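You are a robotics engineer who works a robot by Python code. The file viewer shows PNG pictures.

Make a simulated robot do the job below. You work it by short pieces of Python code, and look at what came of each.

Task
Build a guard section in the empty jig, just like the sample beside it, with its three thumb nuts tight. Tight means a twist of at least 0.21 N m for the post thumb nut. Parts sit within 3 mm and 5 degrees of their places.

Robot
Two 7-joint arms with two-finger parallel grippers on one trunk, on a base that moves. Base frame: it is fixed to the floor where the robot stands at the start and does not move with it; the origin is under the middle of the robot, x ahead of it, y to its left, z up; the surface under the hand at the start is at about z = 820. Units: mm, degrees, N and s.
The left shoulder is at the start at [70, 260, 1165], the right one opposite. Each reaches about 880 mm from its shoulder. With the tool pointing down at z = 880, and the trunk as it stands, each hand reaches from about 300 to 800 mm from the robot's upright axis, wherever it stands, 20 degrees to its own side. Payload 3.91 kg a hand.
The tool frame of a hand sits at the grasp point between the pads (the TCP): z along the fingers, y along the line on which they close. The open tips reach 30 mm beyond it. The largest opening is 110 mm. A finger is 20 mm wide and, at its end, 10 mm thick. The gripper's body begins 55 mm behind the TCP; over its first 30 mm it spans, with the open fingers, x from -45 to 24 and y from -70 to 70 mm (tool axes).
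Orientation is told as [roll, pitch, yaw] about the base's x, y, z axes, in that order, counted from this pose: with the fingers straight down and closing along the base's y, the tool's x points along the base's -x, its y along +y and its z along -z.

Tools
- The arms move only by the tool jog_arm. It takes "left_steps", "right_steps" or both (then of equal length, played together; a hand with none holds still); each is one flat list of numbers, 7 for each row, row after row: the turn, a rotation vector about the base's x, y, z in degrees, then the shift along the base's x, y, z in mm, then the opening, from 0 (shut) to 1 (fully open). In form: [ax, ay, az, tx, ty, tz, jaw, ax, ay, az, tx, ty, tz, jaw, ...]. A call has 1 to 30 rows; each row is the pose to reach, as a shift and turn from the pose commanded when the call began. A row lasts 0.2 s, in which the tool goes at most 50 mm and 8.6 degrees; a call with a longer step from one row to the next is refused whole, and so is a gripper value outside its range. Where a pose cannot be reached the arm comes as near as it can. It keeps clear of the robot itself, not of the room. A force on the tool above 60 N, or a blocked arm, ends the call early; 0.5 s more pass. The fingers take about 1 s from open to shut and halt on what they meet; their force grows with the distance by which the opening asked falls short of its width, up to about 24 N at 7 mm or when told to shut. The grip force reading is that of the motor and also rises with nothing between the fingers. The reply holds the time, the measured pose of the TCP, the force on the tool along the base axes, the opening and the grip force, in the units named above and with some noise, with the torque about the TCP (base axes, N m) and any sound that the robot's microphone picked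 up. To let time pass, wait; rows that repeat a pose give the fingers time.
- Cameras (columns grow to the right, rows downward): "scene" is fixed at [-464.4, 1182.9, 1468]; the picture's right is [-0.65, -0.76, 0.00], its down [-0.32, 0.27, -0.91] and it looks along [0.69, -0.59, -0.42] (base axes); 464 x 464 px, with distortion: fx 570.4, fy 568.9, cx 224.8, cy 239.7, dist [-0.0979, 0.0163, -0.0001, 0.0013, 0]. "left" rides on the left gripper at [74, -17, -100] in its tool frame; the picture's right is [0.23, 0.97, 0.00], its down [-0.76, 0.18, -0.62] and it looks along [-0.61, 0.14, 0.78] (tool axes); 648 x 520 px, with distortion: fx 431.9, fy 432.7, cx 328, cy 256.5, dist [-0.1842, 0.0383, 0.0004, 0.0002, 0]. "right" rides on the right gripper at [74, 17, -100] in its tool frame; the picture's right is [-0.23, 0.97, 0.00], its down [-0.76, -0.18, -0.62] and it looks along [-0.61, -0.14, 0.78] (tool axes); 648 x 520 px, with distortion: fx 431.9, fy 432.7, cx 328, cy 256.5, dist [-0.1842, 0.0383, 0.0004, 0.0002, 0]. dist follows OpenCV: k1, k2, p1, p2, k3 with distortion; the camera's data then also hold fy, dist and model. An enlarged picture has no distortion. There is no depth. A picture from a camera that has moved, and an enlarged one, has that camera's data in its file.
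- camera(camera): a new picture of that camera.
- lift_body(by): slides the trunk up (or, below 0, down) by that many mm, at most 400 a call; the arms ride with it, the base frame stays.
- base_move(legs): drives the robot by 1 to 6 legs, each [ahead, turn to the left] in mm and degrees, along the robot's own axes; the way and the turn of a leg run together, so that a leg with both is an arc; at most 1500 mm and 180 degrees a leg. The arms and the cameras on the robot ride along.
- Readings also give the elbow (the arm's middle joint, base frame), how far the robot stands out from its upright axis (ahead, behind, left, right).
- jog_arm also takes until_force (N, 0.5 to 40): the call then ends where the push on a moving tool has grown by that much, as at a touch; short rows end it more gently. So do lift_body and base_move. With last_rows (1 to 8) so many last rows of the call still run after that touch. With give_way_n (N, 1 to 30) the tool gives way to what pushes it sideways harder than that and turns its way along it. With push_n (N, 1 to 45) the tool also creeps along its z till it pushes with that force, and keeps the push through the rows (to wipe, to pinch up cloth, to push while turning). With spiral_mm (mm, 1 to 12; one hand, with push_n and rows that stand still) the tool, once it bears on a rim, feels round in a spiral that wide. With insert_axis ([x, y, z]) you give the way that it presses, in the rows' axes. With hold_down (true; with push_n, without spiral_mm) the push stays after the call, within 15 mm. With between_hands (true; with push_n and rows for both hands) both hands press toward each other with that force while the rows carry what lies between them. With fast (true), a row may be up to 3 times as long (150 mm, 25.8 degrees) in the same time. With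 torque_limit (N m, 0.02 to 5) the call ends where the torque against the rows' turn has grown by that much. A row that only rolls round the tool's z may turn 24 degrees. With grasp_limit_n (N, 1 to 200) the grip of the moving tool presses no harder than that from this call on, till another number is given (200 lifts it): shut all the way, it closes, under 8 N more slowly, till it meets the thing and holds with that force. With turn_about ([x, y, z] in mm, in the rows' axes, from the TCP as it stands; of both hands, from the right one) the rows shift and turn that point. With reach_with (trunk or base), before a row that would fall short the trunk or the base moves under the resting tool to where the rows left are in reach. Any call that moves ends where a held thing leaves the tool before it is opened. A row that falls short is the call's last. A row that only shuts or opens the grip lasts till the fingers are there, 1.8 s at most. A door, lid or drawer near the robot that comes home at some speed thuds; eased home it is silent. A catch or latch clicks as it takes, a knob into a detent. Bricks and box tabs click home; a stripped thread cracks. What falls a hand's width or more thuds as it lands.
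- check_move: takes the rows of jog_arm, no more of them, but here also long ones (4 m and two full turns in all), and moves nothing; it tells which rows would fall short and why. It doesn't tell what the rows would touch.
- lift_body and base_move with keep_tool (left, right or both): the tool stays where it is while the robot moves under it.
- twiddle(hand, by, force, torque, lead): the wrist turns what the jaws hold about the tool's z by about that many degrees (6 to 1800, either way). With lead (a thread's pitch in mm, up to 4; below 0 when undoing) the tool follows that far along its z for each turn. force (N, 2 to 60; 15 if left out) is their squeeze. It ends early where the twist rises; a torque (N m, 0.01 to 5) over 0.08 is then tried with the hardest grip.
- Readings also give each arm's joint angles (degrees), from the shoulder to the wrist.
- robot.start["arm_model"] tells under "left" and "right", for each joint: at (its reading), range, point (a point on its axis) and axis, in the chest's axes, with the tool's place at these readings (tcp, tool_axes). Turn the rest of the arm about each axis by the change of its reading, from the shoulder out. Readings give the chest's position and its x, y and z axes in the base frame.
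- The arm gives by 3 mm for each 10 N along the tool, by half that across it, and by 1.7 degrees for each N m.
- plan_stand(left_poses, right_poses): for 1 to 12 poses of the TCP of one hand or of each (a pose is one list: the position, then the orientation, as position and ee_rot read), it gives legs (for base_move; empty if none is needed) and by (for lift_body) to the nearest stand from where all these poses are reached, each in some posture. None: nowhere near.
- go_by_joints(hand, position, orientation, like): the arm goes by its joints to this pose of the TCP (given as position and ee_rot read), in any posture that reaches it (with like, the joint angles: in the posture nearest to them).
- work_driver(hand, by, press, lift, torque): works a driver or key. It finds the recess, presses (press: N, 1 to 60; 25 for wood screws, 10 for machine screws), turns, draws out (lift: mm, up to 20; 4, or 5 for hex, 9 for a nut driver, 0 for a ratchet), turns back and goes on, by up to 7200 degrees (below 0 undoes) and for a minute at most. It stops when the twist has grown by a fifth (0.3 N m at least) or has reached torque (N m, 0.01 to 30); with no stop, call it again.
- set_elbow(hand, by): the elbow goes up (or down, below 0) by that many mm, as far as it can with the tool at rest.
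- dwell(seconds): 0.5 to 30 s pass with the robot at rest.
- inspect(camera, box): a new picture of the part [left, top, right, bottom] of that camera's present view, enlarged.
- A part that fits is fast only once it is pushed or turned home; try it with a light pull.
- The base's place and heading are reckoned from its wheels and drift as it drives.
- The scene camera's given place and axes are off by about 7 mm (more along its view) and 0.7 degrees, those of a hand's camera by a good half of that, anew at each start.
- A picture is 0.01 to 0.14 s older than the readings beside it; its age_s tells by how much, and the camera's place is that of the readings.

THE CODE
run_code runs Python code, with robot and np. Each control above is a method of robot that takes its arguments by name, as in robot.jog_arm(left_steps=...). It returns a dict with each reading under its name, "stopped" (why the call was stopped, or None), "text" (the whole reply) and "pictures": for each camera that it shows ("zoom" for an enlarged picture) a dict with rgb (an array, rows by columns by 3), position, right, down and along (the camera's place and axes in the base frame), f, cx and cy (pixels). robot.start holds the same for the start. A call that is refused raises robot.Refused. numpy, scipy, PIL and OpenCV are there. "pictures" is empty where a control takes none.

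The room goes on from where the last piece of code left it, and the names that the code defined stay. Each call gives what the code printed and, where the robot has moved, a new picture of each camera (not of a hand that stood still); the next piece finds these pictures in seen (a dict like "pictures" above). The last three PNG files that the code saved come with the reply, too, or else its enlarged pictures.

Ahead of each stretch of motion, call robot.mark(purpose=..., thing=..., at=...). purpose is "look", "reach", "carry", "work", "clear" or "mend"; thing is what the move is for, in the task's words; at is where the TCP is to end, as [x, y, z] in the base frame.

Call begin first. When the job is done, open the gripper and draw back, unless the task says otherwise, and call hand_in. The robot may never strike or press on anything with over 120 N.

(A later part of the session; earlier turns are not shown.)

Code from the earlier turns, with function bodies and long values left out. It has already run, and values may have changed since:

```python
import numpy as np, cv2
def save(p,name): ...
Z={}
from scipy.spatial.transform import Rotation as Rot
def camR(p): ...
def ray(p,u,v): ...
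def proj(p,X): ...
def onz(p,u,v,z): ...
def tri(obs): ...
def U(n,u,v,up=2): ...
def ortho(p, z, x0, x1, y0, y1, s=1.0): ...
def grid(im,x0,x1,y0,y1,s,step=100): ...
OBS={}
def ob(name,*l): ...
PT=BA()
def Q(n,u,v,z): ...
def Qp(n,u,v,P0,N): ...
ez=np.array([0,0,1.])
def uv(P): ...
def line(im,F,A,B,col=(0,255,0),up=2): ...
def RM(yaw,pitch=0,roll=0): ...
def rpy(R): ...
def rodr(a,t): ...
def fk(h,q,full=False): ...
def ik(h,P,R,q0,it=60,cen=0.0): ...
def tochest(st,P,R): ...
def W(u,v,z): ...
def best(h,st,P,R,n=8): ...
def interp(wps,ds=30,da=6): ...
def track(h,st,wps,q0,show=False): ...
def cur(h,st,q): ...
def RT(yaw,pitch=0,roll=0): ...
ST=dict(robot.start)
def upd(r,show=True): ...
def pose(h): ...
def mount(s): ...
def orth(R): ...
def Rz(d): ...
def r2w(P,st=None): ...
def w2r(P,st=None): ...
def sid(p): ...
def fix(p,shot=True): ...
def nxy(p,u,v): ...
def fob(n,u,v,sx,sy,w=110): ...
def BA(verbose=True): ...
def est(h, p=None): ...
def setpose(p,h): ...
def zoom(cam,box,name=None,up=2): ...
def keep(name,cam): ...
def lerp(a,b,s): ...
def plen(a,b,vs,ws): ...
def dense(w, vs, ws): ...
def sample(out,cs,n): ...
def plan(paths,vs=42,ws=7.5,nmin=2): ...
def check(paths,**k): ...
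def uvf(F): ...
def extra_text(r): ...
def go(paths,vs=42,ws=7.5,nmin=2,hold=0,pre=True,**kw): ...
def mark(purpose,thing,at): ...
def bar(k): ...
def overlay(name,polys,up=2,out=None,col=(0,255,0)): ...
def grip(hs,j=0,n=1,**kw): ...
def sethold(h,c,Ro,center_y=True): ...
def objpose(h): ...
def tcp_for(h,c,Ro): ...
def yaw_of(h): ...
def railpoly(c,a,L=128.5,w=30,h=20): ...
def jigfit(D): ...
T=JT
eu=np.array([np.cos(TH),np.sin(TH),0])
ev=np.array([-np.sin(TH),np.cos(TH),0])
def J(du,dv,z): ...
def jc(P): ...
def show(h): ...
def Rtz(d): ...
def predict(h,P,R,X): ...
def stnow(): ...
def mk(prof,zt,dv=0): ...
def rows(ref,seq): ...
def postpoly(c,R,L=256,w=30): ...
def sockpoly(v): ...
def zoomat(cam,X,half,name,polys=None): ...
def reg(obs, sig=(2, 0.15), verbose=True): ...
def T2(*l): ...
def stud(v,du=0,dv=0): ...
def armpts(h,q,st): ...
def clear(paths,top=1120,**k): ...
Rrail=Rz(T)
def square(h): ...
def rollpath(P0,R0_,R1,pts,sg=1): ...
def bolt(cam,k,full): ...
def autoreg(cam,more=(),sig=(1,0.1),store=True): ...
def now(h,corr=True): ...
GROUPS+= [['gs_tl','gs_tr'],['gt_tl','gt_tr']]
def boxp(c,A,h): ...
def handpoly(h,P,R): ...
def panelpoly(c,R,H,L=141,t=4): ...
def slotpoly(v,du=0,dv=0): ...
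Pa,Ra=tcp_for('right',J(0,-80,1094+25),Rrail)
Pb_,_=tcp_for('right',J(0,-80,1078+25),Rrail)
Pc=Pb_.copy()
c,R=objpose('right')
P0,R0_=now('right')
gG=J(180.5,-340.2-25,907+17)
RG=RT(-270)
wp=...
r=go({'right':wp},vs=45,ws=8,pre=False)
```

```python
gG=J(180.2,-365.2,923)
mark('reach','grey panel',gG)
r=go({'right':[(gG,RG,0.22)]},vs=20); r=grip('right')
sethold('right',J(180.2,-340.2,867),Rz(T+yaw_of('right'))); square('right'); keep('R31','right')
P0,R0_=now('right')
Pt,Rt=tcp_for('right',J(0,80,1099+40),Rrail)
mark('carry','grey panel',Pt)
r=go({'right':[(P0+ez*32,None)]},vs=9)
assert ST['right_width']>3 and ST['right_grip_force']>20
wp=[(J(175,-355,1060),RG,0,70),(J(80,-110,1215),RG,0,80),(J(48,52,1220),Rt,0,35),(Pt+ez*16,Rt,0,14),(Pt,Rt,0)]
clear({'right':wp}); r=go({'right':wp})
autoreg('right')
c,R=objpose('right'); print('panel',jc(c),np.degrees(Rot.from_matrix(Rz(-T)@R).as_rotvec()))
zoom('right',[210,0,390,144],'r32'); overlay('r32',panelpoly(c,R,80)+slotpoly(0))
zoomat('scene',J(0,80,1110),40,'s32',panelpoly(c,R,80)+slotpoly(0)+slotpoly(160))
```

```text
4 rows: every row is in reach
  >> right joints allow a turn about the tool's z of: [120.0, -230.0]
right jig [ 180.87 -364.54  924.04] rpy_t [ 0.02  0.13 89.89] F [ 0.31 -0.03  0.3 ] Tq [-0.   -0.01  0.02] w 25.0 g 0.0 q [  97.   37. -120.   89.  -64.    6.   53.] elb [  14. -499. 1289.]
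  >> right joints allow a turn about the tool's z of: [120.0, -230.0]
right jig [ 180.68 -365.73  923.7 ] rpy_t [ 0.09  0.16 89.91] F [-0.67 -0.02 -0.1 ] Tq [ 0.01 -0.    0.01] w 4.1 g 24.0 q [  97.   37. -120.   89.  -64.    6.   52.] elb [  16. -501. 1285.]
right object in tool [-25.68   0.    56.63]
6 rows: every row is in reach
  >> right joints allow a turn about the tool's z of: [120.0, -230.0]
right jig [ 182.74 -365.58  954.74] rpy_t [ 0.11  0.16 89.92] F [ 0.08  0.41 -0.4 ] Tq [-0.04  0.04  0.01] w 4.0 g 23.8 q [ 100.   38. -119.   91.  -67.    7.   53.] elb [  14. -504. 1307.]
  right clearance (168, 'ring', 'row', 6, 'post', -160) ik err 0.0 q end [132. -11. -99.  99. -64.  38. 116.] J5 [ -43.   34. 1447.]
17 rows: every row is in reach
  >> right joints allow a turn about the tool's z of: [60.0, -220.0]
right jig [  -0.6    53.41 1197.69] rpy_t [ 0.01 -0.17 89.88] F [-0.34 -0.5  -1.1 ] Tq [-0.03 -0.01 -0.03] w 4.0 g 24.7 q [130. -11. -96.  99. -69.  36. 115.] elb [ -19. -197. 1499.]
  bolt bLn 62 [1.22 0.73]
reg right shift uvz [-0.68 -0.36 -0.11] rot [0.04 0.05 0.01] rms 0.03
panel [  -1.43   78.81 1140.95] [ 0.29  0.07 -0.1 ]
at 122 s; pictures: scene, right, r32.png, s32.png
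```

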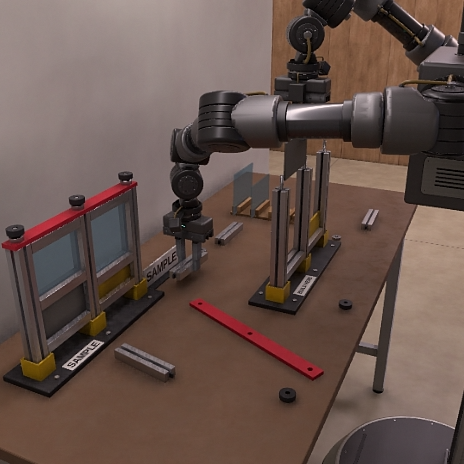

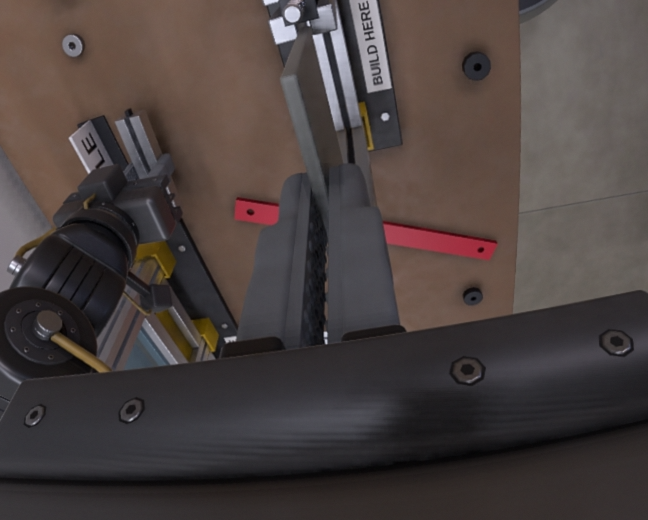

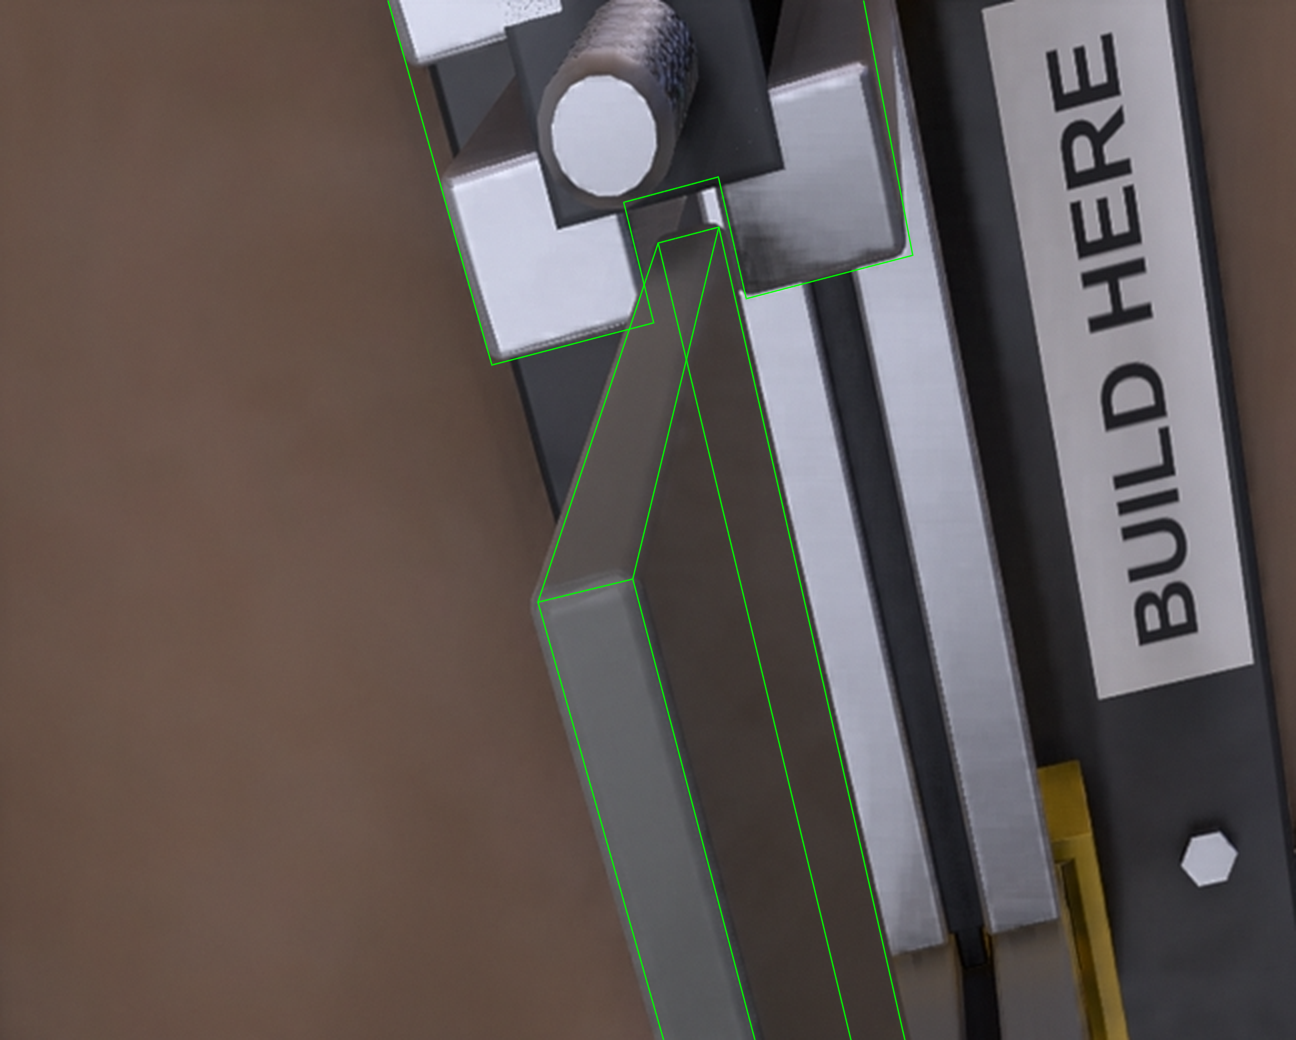

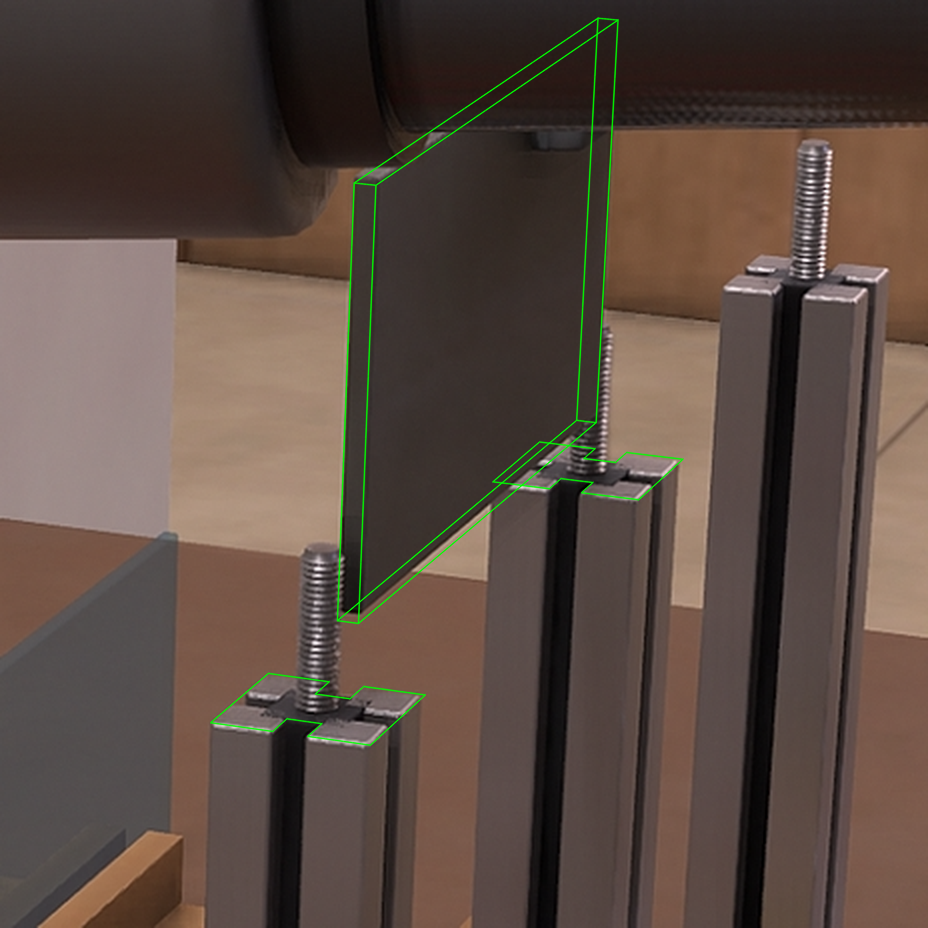

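```python
zoom('right',[215,150,520,320],'r32b'); zoom('right',[400,30,520,126],'r32c')
Pa,Ra=tcp_for('right',J(0.1,80,1094+40),Rrail); Pb_,_=tcp_for('right',J(0.1,80,1078+40),Rrail); Pc=Pb_+eu*0.3; Pc[2]=1009
print(jc(Pa))
mark('work','grey panel',Pc)
r=go({'right':[(Pa,Ra,0,1.5),(Pb_,Ra,0,0)]},vs=3,until_force=3)
if not r['stopped']:
    clear({'right':[(Pc,Ra,0,0)]})
    r=go({'right':[(Pc,Ra,0,0)]},vs=10,until_force=4)
c,R=objpose('right'); print('panel',jc(c))
zoomat('scene',J(0,80,980),60,'s33')
```

```text
[   0.1    54.47 1190.7 ]
10 rows: every row is in reach
  >> right joints allow a turn about the tool's z of: [60.0, -160.0]
right jig [   1.04   55.47 1172.77] rpy_t [-0.14  0.36 90.36] F [ 0.2   0.68 -0.9 ] Tq [-0.05 -0.01  0.01] w 4.0 g 24.2 q [127. -12. -97.  99. -68.  33. 115.] elb [ -11. -187. 1485.]
  right clearance (16, 'ring', 'row', 6, 'post', 0) ik err 0.0 q end [ 109.  -17. -109.  101.  -62.   13.  118.] J5 [ -15.   47. 1275.]
19 rows: every row is in reach
  >> right joints allow a turn about the tool's z of: [60.0, -110.0]
right jig [   0.28   54.93 1009.31] rpy_t [-0.1   0.31 90.09] F [-0.1   0.27 -1.3 ] Tq [-0.01 -0.03 -0.06] w 4.0 g 23.9 q [ 110.  -17. -110.  102.  -61.   13.  119.] elb [  31. -157. 1378.]
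panel [  0.34  80.3  952.54]
at 132 s; pictures: scene, right, r32b.png, r32c.png, s33.png
```

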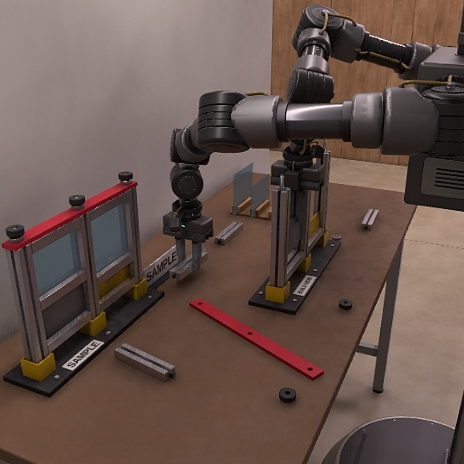

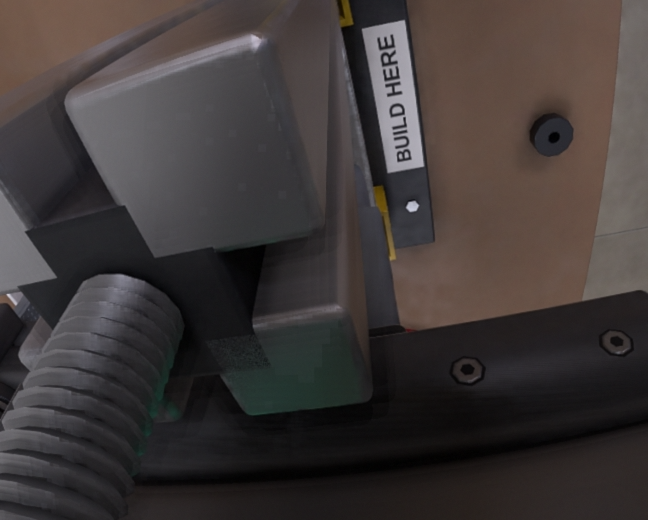

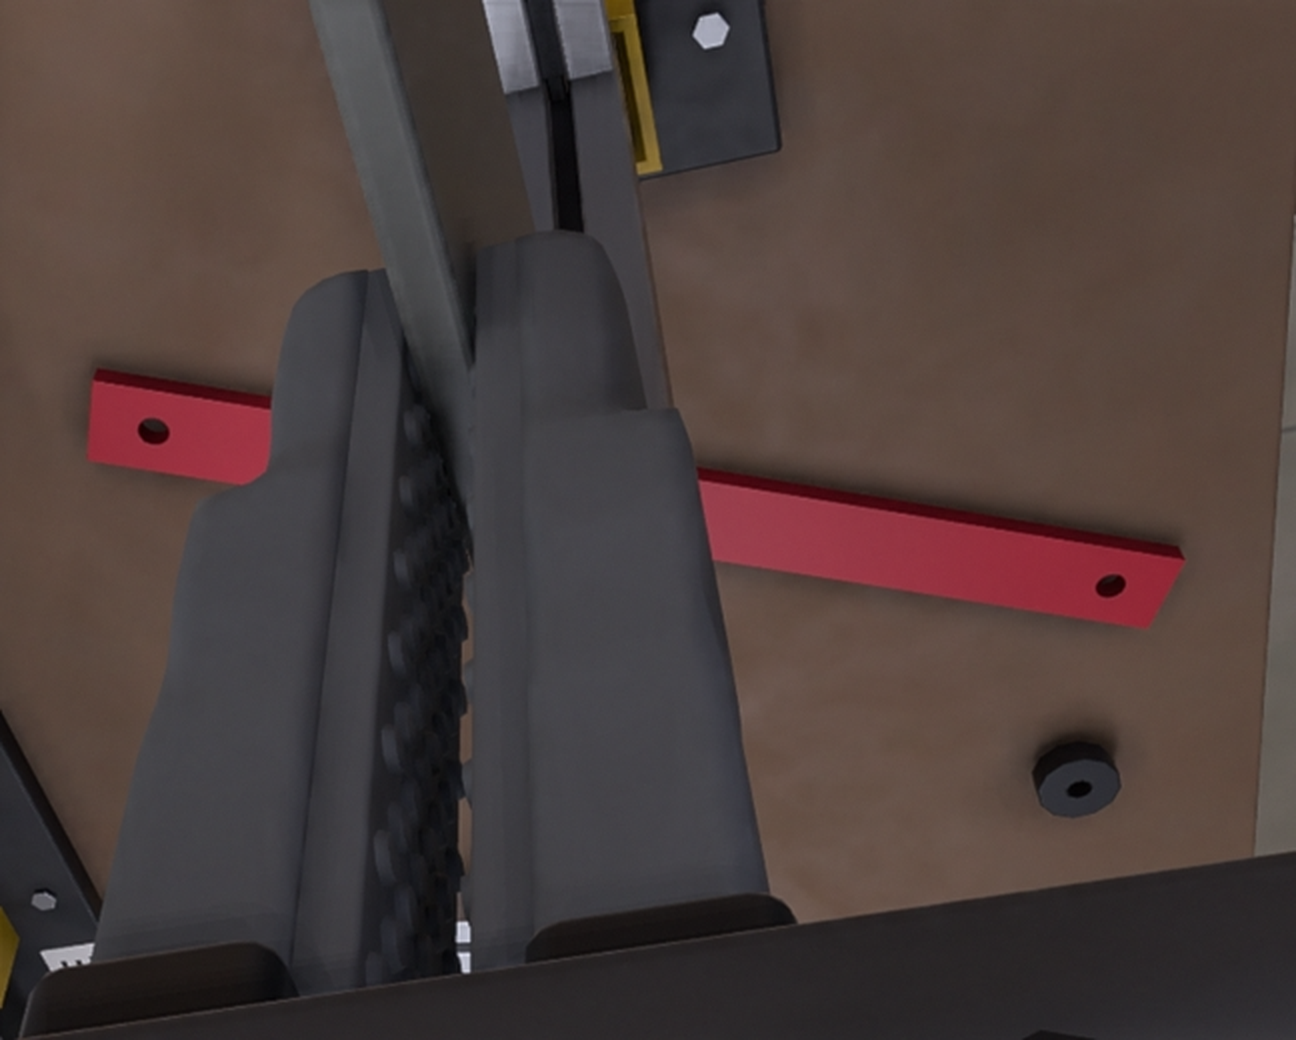

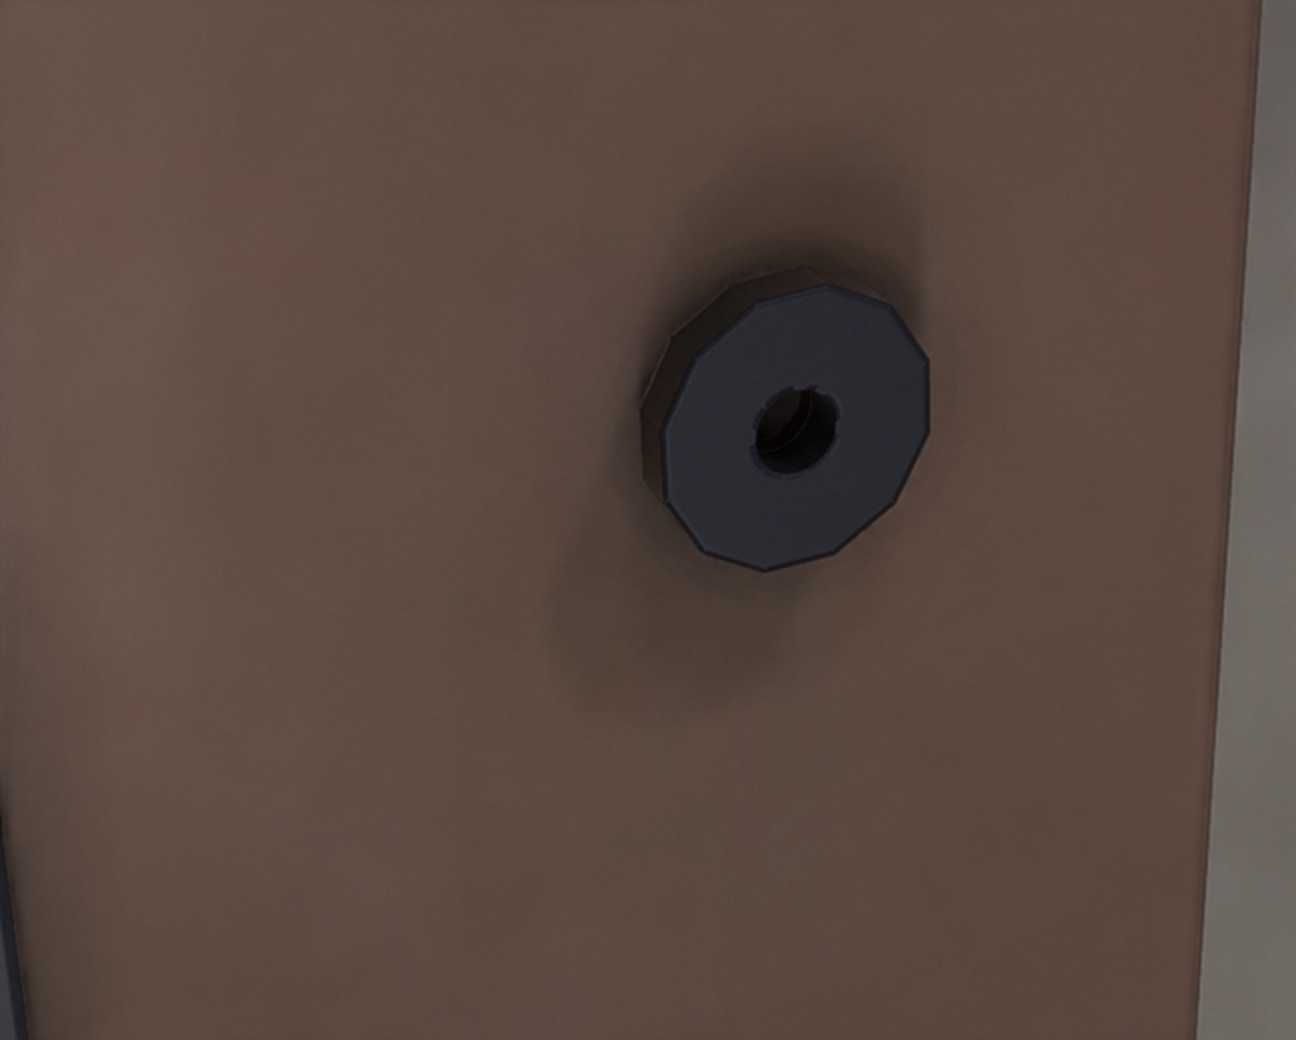

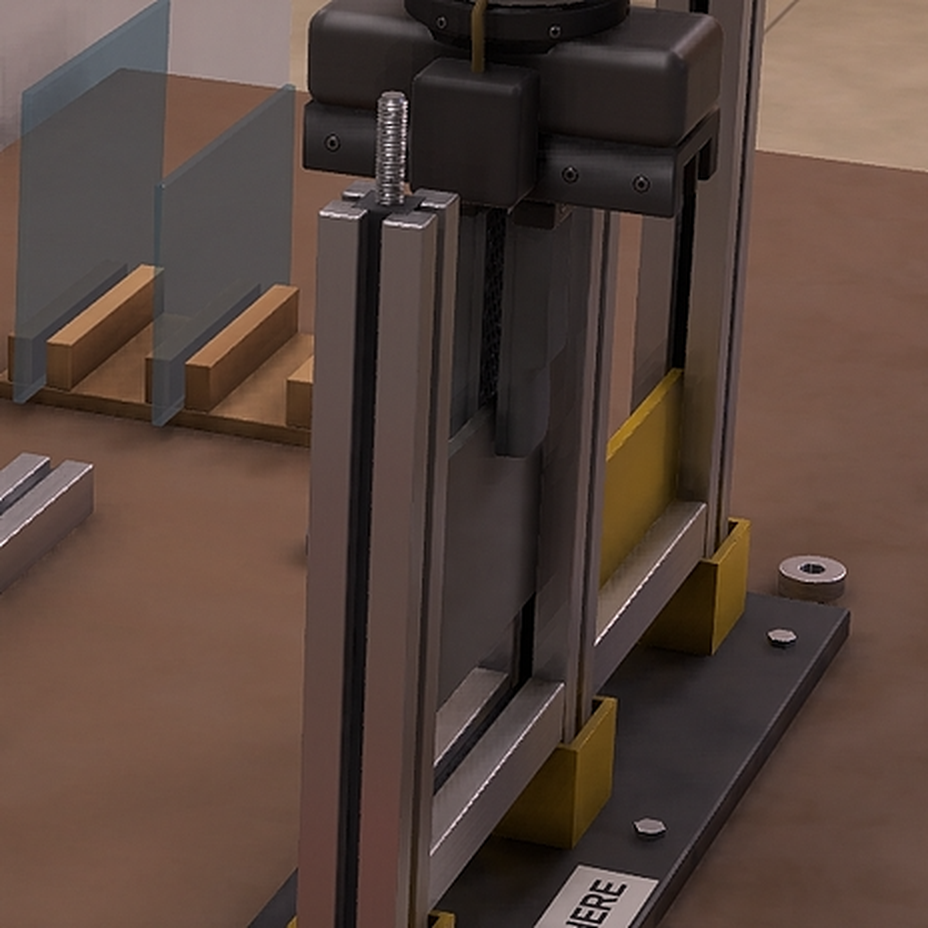

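```python
P0,R0_=now('right')
mark('clear','grey panel',P0+ez*150)
r=grip('right',0.15)
zoomat('scene',J(0,80,925),32,'s34',panelpoly(J(0,80,922),Rrail,80))
Z['z3']['st']=0
ob('nk',('r32c',796,431),('k',432,799)); ob('nz',('r32b',1078,789)); OBS['nz'].append(('z3',322,312)); ob('hF',('r32b',153,431),('r1c',1210,104),('j',310,878)); ob('hN',('r32b',1110,586)); OBS['hN'].append(('z3',359,272)); ob('bLn',('r32b',710,31)); ob('sbM',('r32b',43,900))
OBS['bLn']=[o for o in OBS['bLn'] if o[0]!='r32b']
GROUPS+=[['nB','nk','nz'],['hF','hN']]
BA(); JC,jt_,_=jigfit(PT); print('jig',uv(JC),jt_-T)
for k in ['nk','nz','nB','hF','hN','wA','wB','wC']: print(k,jc(PT[k]))
print(np.linalg.norm(PT['hF']-PT['hN']))
cRh,aRh=bar('Rh'); RRh=RT(-270+aRh); gRh=cRh-Rz(aRh)@ev*25; gRh[2]=852.3
wpR=[(P0+ez*150,R0_,0.3,35),(J(90,-30,1165),RRh,0.45,60),(gRh+ez*170-eu*25,RRh,0.45,70),(gRh+ez*70,RRh,0.45)]
Pl,Rl_=now('left'); PtL,RtL=tcp_for('left',J(0,80,1099+10),Rrail)
wpL=[(J(200,130,1000),RT(-92),0,60),(J(110,95,1150),RtL,0,60),(PtL+ez*16+eu*30,RtL,0,20),(PtL,RtL,0)]
check({'right':wpR+[(gRh,RRh)]}); clear({'right':wpR}); check({'left':wpL}); clear({'left':wpL})
```

```text
>> right joints allow a turn about the tool's z of: [60.0, -110.0]
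right jig [   0.58   55.11 1009.  ] rpy_t [-0.09  0.36 90.09] F [ 0.22  0.01 -0.2 ] Tq [ 0.    0.01 -0.03] w 15.9 g 0.1 q [ 110.  -17. -110.  102.  -61.   13.  119.] elb [  33. -156. 1376.]
scene [ 4.57 -6.35 10.62  0.68  0.16  0.42] +- [1.79 0.84 1.11 0.03 0.07 0.04]
left [ 3.    0.51 -4.14  0.24 -0.52  0.29] +- [0.2  0.33 0.4  0.06 0.06 0.05]
right [ 0.78 -0.16  1.81  0.16 -0.16 -0.4 ] +- [0.18 0.31 0.37 0.05 0.05 0.05]
off {0: array([0., 0., 0.]), 1: array([-1.09,  1.26,  0.13]), 2: array([-0.48,  1.43,  0.17]), 3: array([-2.42,  0.95,  0.01])} fing [-0.17  1.05 -0.26] cost 155.6 n 257 rms 0.22 fing rms 0.23
  res Rh_lf j [-0.12 -0.96]
  res SR_nl f [0.32 1.04]
  res gs_tl e [-0.86  0.29]
  res gs_tl q [-0.85 -1.17]
  res gs_tl r1a [-0.31 -0.88]
jig [436.62  36.5  866.83] -0.012961667317483716
nk [-146.17  123.8   833.74]
nz [-130.25  466.86  833.72]
nB [  29.69 -278.58  833.61]
hF [149.14 249.59 827.4 ]
hN [-143.21  379.75  827.32]
wA [274.49  -6.22 827.6 ]
wB [ -31.42 -236.83  827.64]
wC [ 137.84 -198.42  827.48]
320.01969508637046
18 rows: every row is in reach
  right clearance (24, 'ring', 'row', 0, 'post', 0) ik err 0.0 q end [  95.    4. -125.   62.  -61.   20.   63.] J5 [ 228. -145. 1185.]
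12 rows: left hand would fall short: row 9, 10, 11, 12 (row 9: the arm would meet the other arm; short by 25.0 mm and 0.0 degrees; the last pose is in reach with the trunk moved by -250.0 mm; with reach_with the robot looks for a place from which the rows are in reach)
  left clearance (116, 'upper', 'row', 0, 'post', 160) ik err 0.0 q end [ 124.   18. -103.  132.  -66.   22.  115.] J5 [ -26.   93. 1393.]
at 133 s; pictures: scene, right, s34.png
```

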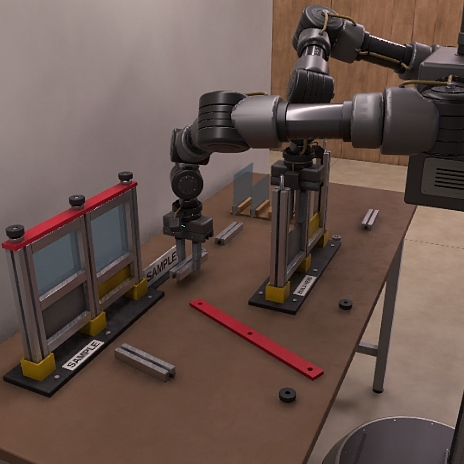

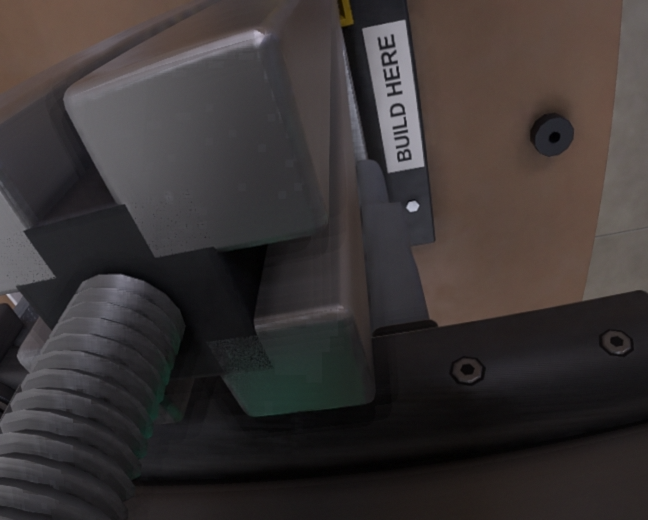

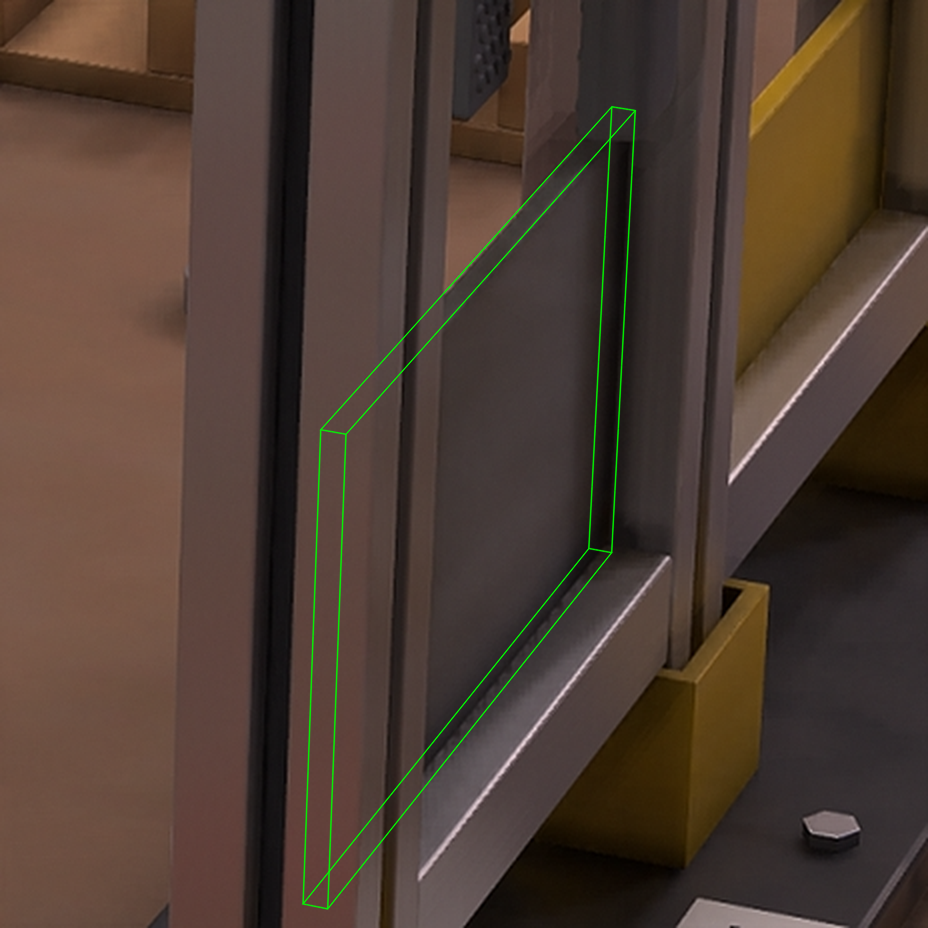

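```python
mark('reach','middle right rail',gRh)
r=go({'right':wpR},pre=False)
zoomat('right',cRh,160,'r35',railpoly(cRh-[0,0,9.8],aRh,129)[:1])
mark('carry','middle left rail',PtL)
r=go({'left':wpL})
autoreg('left')
c,R=objpose('left'); print('rail',jc(c),np.degrees(Rot.from_matrix(Rz(-T)@R).as_rotvec()))
def rail3(c,R): return boxp(c,R.T,np.array([15,64.5,10]))+boxp(c,R.T,np.array([2,71.3,5]))
zoom('left',[205,0,495,232],'l35'); overlay('l35',rail3(c,R)+slotpoly(160))
zoomat('scene',J(0,80,1100),36,'s35',rail3(c,R)+slotpoly(0)+slotpoly(160))
```

```text
>> right joints allow a turn about the tool's z of: [120.0, -250.0]
right jig [ 250.57 -157.06  922.4 ] rpy_t [ 0.42 -0.1  89.44] F [ 0.23 -0.22 -0.9 ] Tq [ 0.01 -0.03  0.04] w 49.2 g 0.1 q [  95.    4. -126.   63.  -59.   21.   64.] elb [  74. -293. 1286.]
12 rows: every row is in reach
  >> left joints allow a turn about the tool's z of: [280.0, -50.0]
left jig [   0.9    81.71 1131.07] rpy_t [ -0.04  -0.07 -90.38] F [ 0.08  0.41 -0.9 ] Tq [ 0.01 -0.    0.  ] w 29.4 g 24.1 q [ 124.   18. -103.  132.  -66.   22.  114.] elb [   5.  312. 1468.]
  bolt bMn 62 [-0.25  0.75]
reg left shift uvz [ 0.17 -0.4   0.15] rot [-0.03  0.01 -0.  ] rms 0.01
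rail [   1.08   80.41 1109.  ] [-0.05  0.03 -0.38]
at 139 s; pictures: scene, right, left, r35.png, l35.png, s35.png
```

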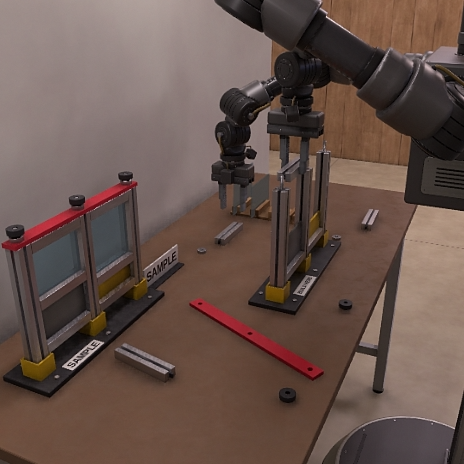

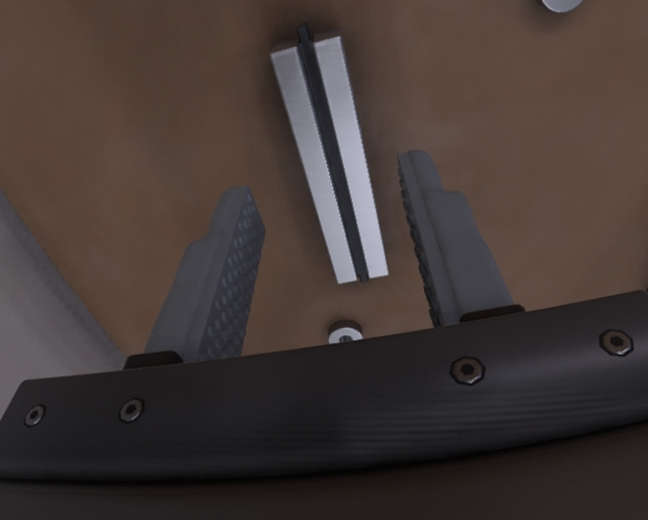

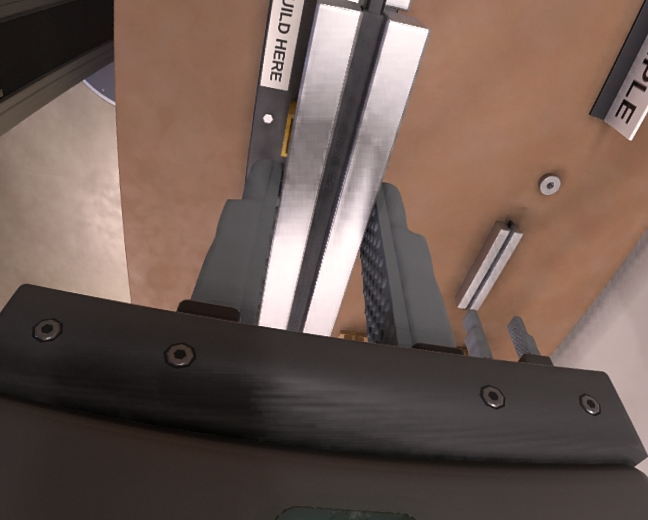

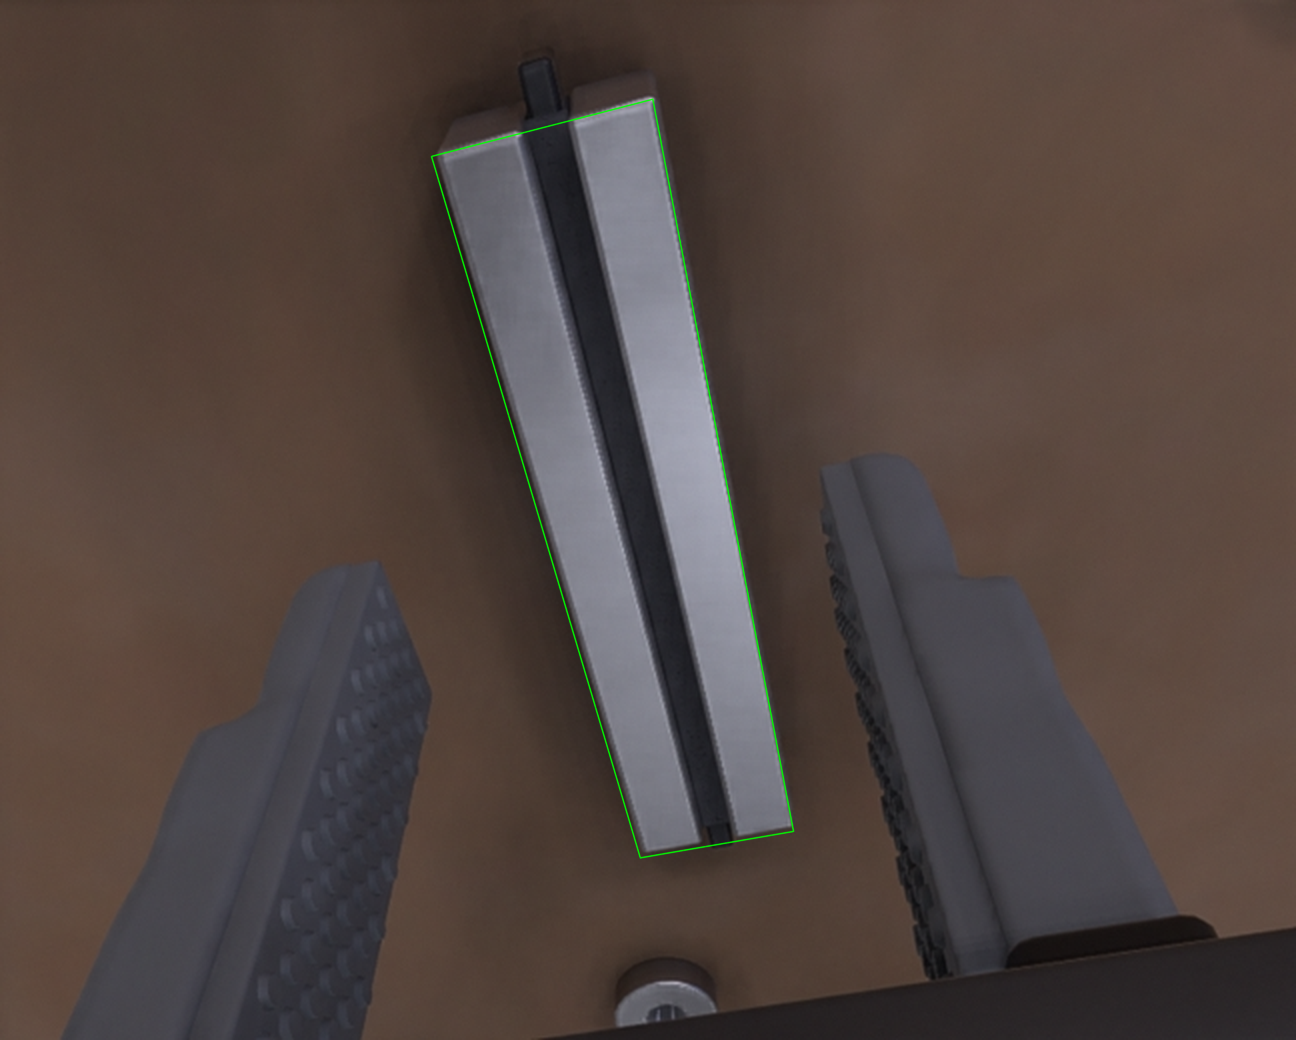

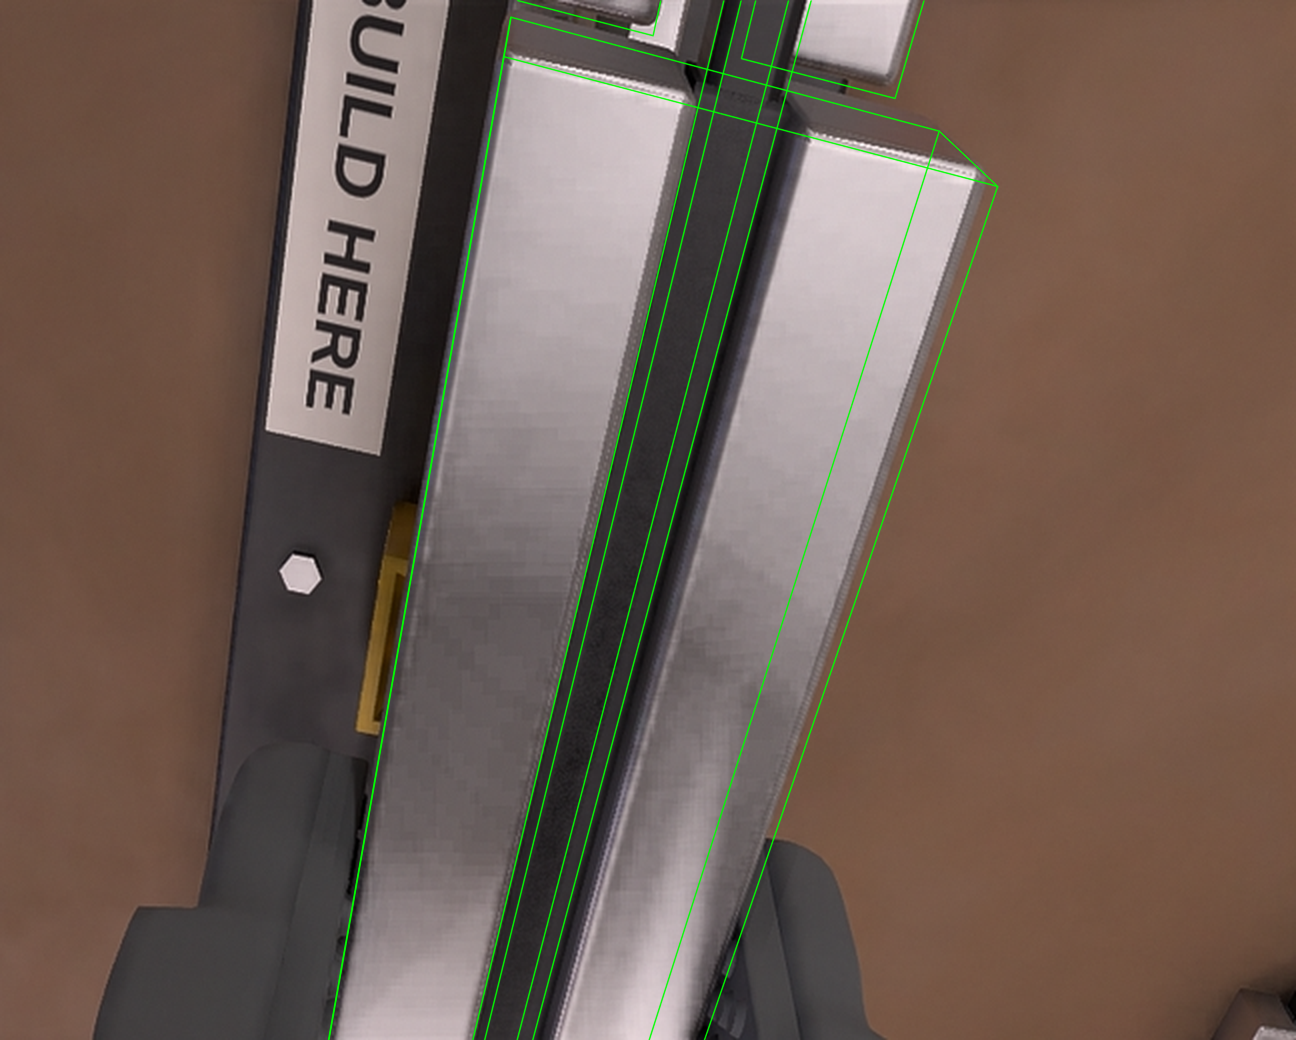

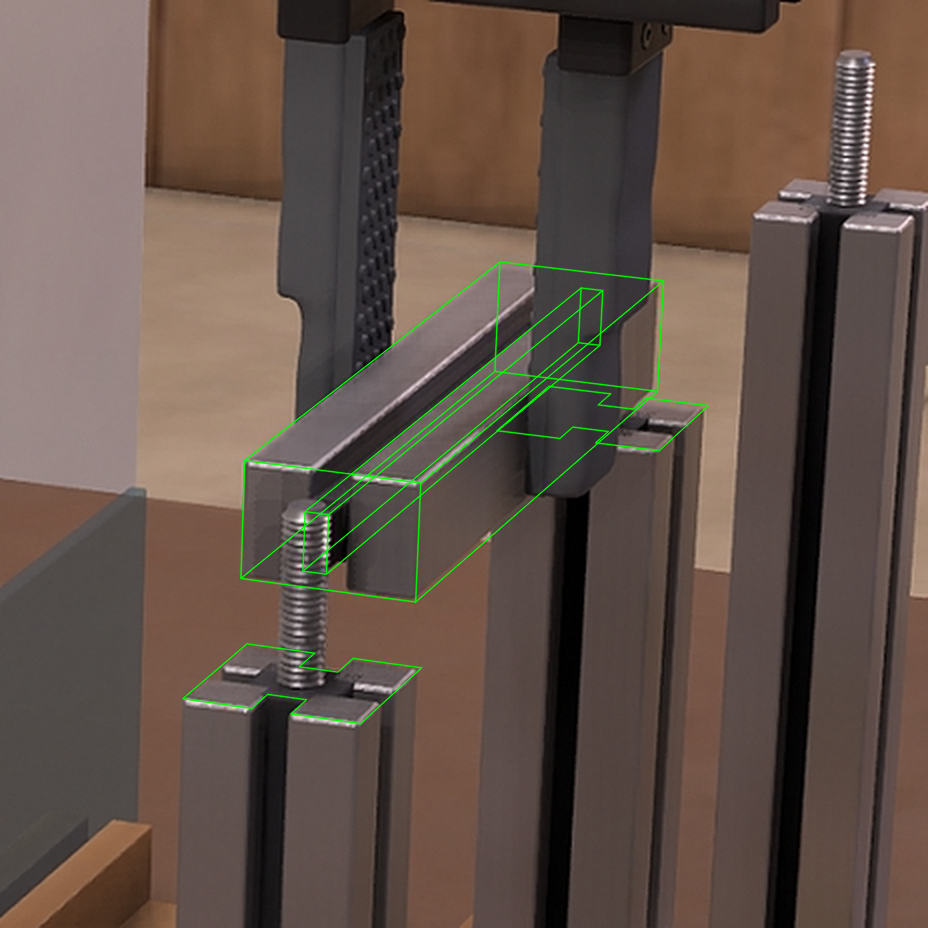

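```python
def rail_in(h,vc,low,du=0.2,push=1.0,tilt=3.0,zend=1073,**kw):
    # low=+1: the +v end dips first
    Rt_=rodr(eu,np.radians(-low*tilt))@Rrail
    W_=[(J(du,vc-low*2.0,1088+5.5+10),Rt_,1.5),(J(du,vc-low*2.0,1087.4+10),Rt_,0.8),(J(du,vc+low*push,1087.2+10),Rt_,0.8),(J(du,vc+low*push*0.7,1081+10),Rrail,1.5),(J(du,vc,zend+10),Rrail,0)]
    wp=[tcp_for(h,c,R)+(0,b) for c,R,b in W_]
    r=go({h:wp},vs=2.2,ws=1.2,until_force=4,**kw); c,R=objpose(h); print('rail',jc(c),np.degrees(Rot.from_matrix(Rz(-T)@R).as_rotvec())); return r
c,R=objpose('left'); sethold('left',c+ev*0.1-eu*0.2,R,False)
mark('work','middle left rail',tcp_for('left',J(0,80,1005),Rrail)[0])
r=rail_in('left',80.2,+1)
c,R=objpose('left')
zoomat('scene',J(0,80,1090),36,'s36',rail3(c,R)[:12])
```

```text
left object in tool [-0.7  -0.2  22.26]
16 rows: every row is in reach
  >> left joints allow a turn about the tool's z of: [280.0, -50.0]
left jig [   0.65   80.08 1106.75] rpy_t [  0.24   0.03 -89.97] F [-0.81  0.15 -0.6 ] Tq [-0.02 -0.01  0.02] w 29.4 g 23.7 q [ 121.   17. -105.  133.  -66.   18.  116.] elb [  15.  305. 1453.]
rail [   0.54   79.4  1084.49] [ 0.08 -0.24  0.03]
at 143 s; pictures: scene, left, s36.png
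```

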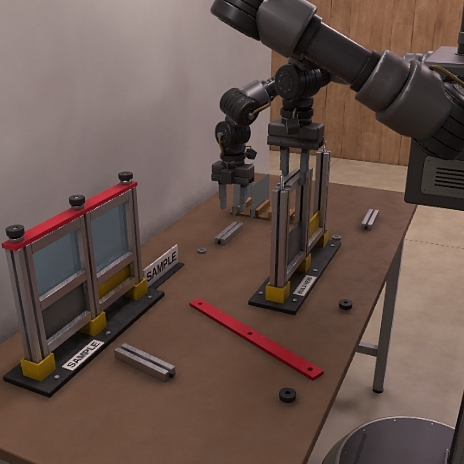

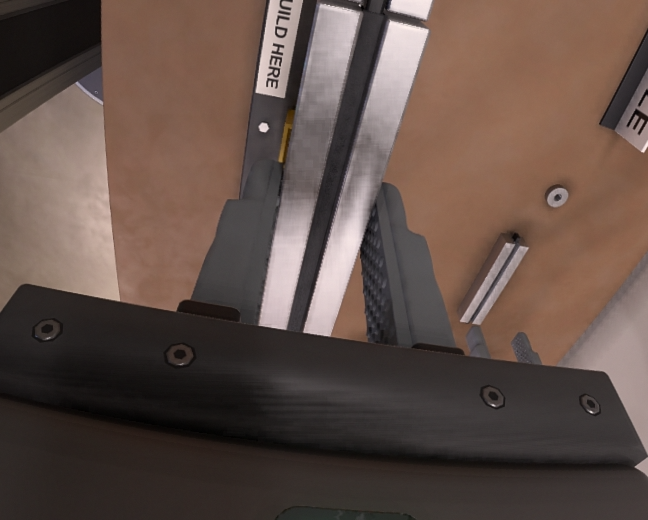

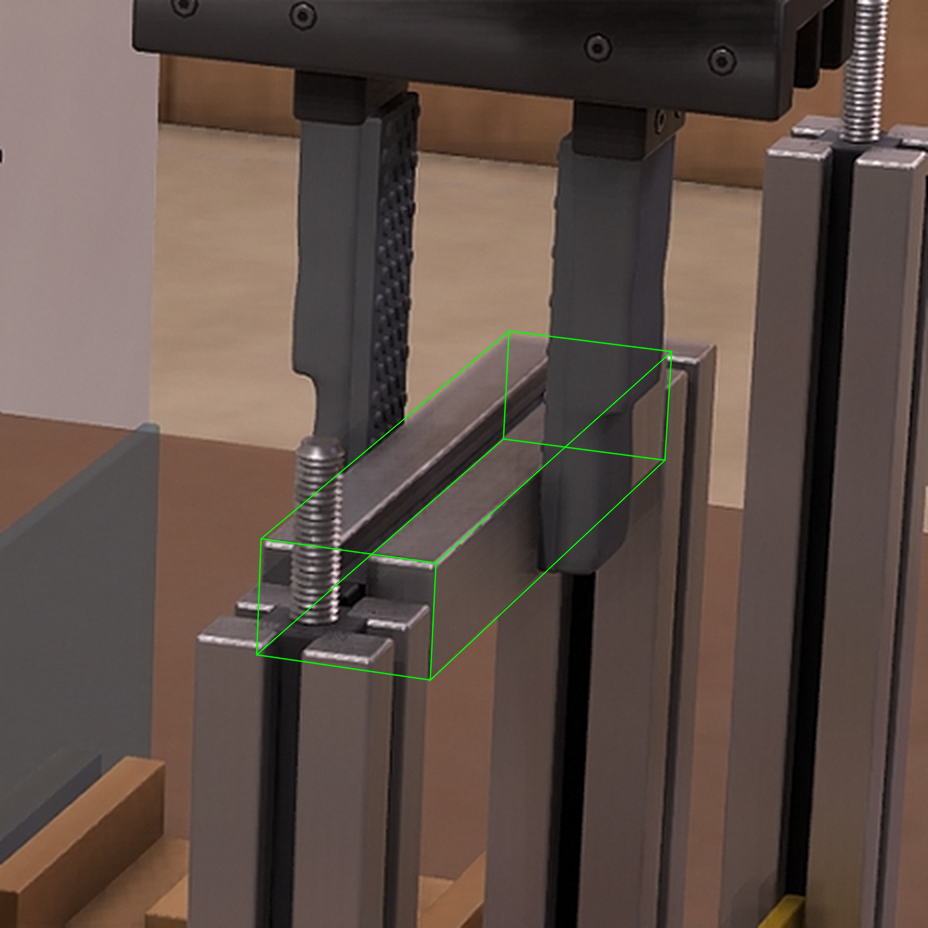

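```python
Pc,Rc=tcp_for('left',J(0.5,80.0,1000),Rrail); Pc[2]=1026
clear({'left':[(Pc,Rc,0)]})
r=go({'left':[(Pc,Rc,0)]},vs=10,until_force=4)
c,R=objpose('left'); print('rail',jc(c))
c1=[Q('r35',*x,839.2) for x in [(440,157),(654,99),(792,827),(645,852)]]; cRh=np.mean(c1,0); print(jc(cRh),np.linalg.norm(c1[0]-c1[3]),np.linalg.norm(c1[1]-c1[2]))
gRh=cRh-Rz(aRh)@ev*25; gRh[2]=852.3
if not r['stopped']:
    mark('clear','middle left rail',Pc+ez*140)
    r=grip('left',0.42)
    zoomat('scene',J(0,80,965),32,'s37',rail3(J(0,80,967),Rrail)[:12])
```

```text
left clearance (46, 'ring', 'row', 3, 'post', 160) ik err 0.0 q end [ 111.   14. -112.  132.  -64.    4.  115.] J5 [  -5.   83. 1293.]
11 rows: every row is in reach
  >> left joints allow a turn about the tool's z of: [280.0, -50.0]
left jig [   1.4    80.19 1026.74] rpy_t [ -0.35  -0.16 -89.96] F [-0.01  0.22 -0.4 ] Tq [ 0.02  0.   -0.02] w 29.4 g 24.3 q [ 110.   14. -112.  132.  -65.    5.  114.] elb [  46.  291. 1387.]
rail [   1.06   79.43 1004.48]
[ 250.48 -132.36  839.2 ] 127.49064851657236 127.91472802181735
  >> left joints allow a turn about the tool's z of: [280.0, -50.0]
left jig [   1.66   80.06 1026.54] rpy_t [ -0.36  -0.16 -89.96] F [ 0.35  0.28 -0.1 ] Tq [-0.01  0.02  0.03] w 46.4 g 0.0 q [ 110.   14. -112.  132.  -65.    5.  114.] elb [  46.  291. 1387.]
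at 147 s; pictures: scene, left, s37.png
```

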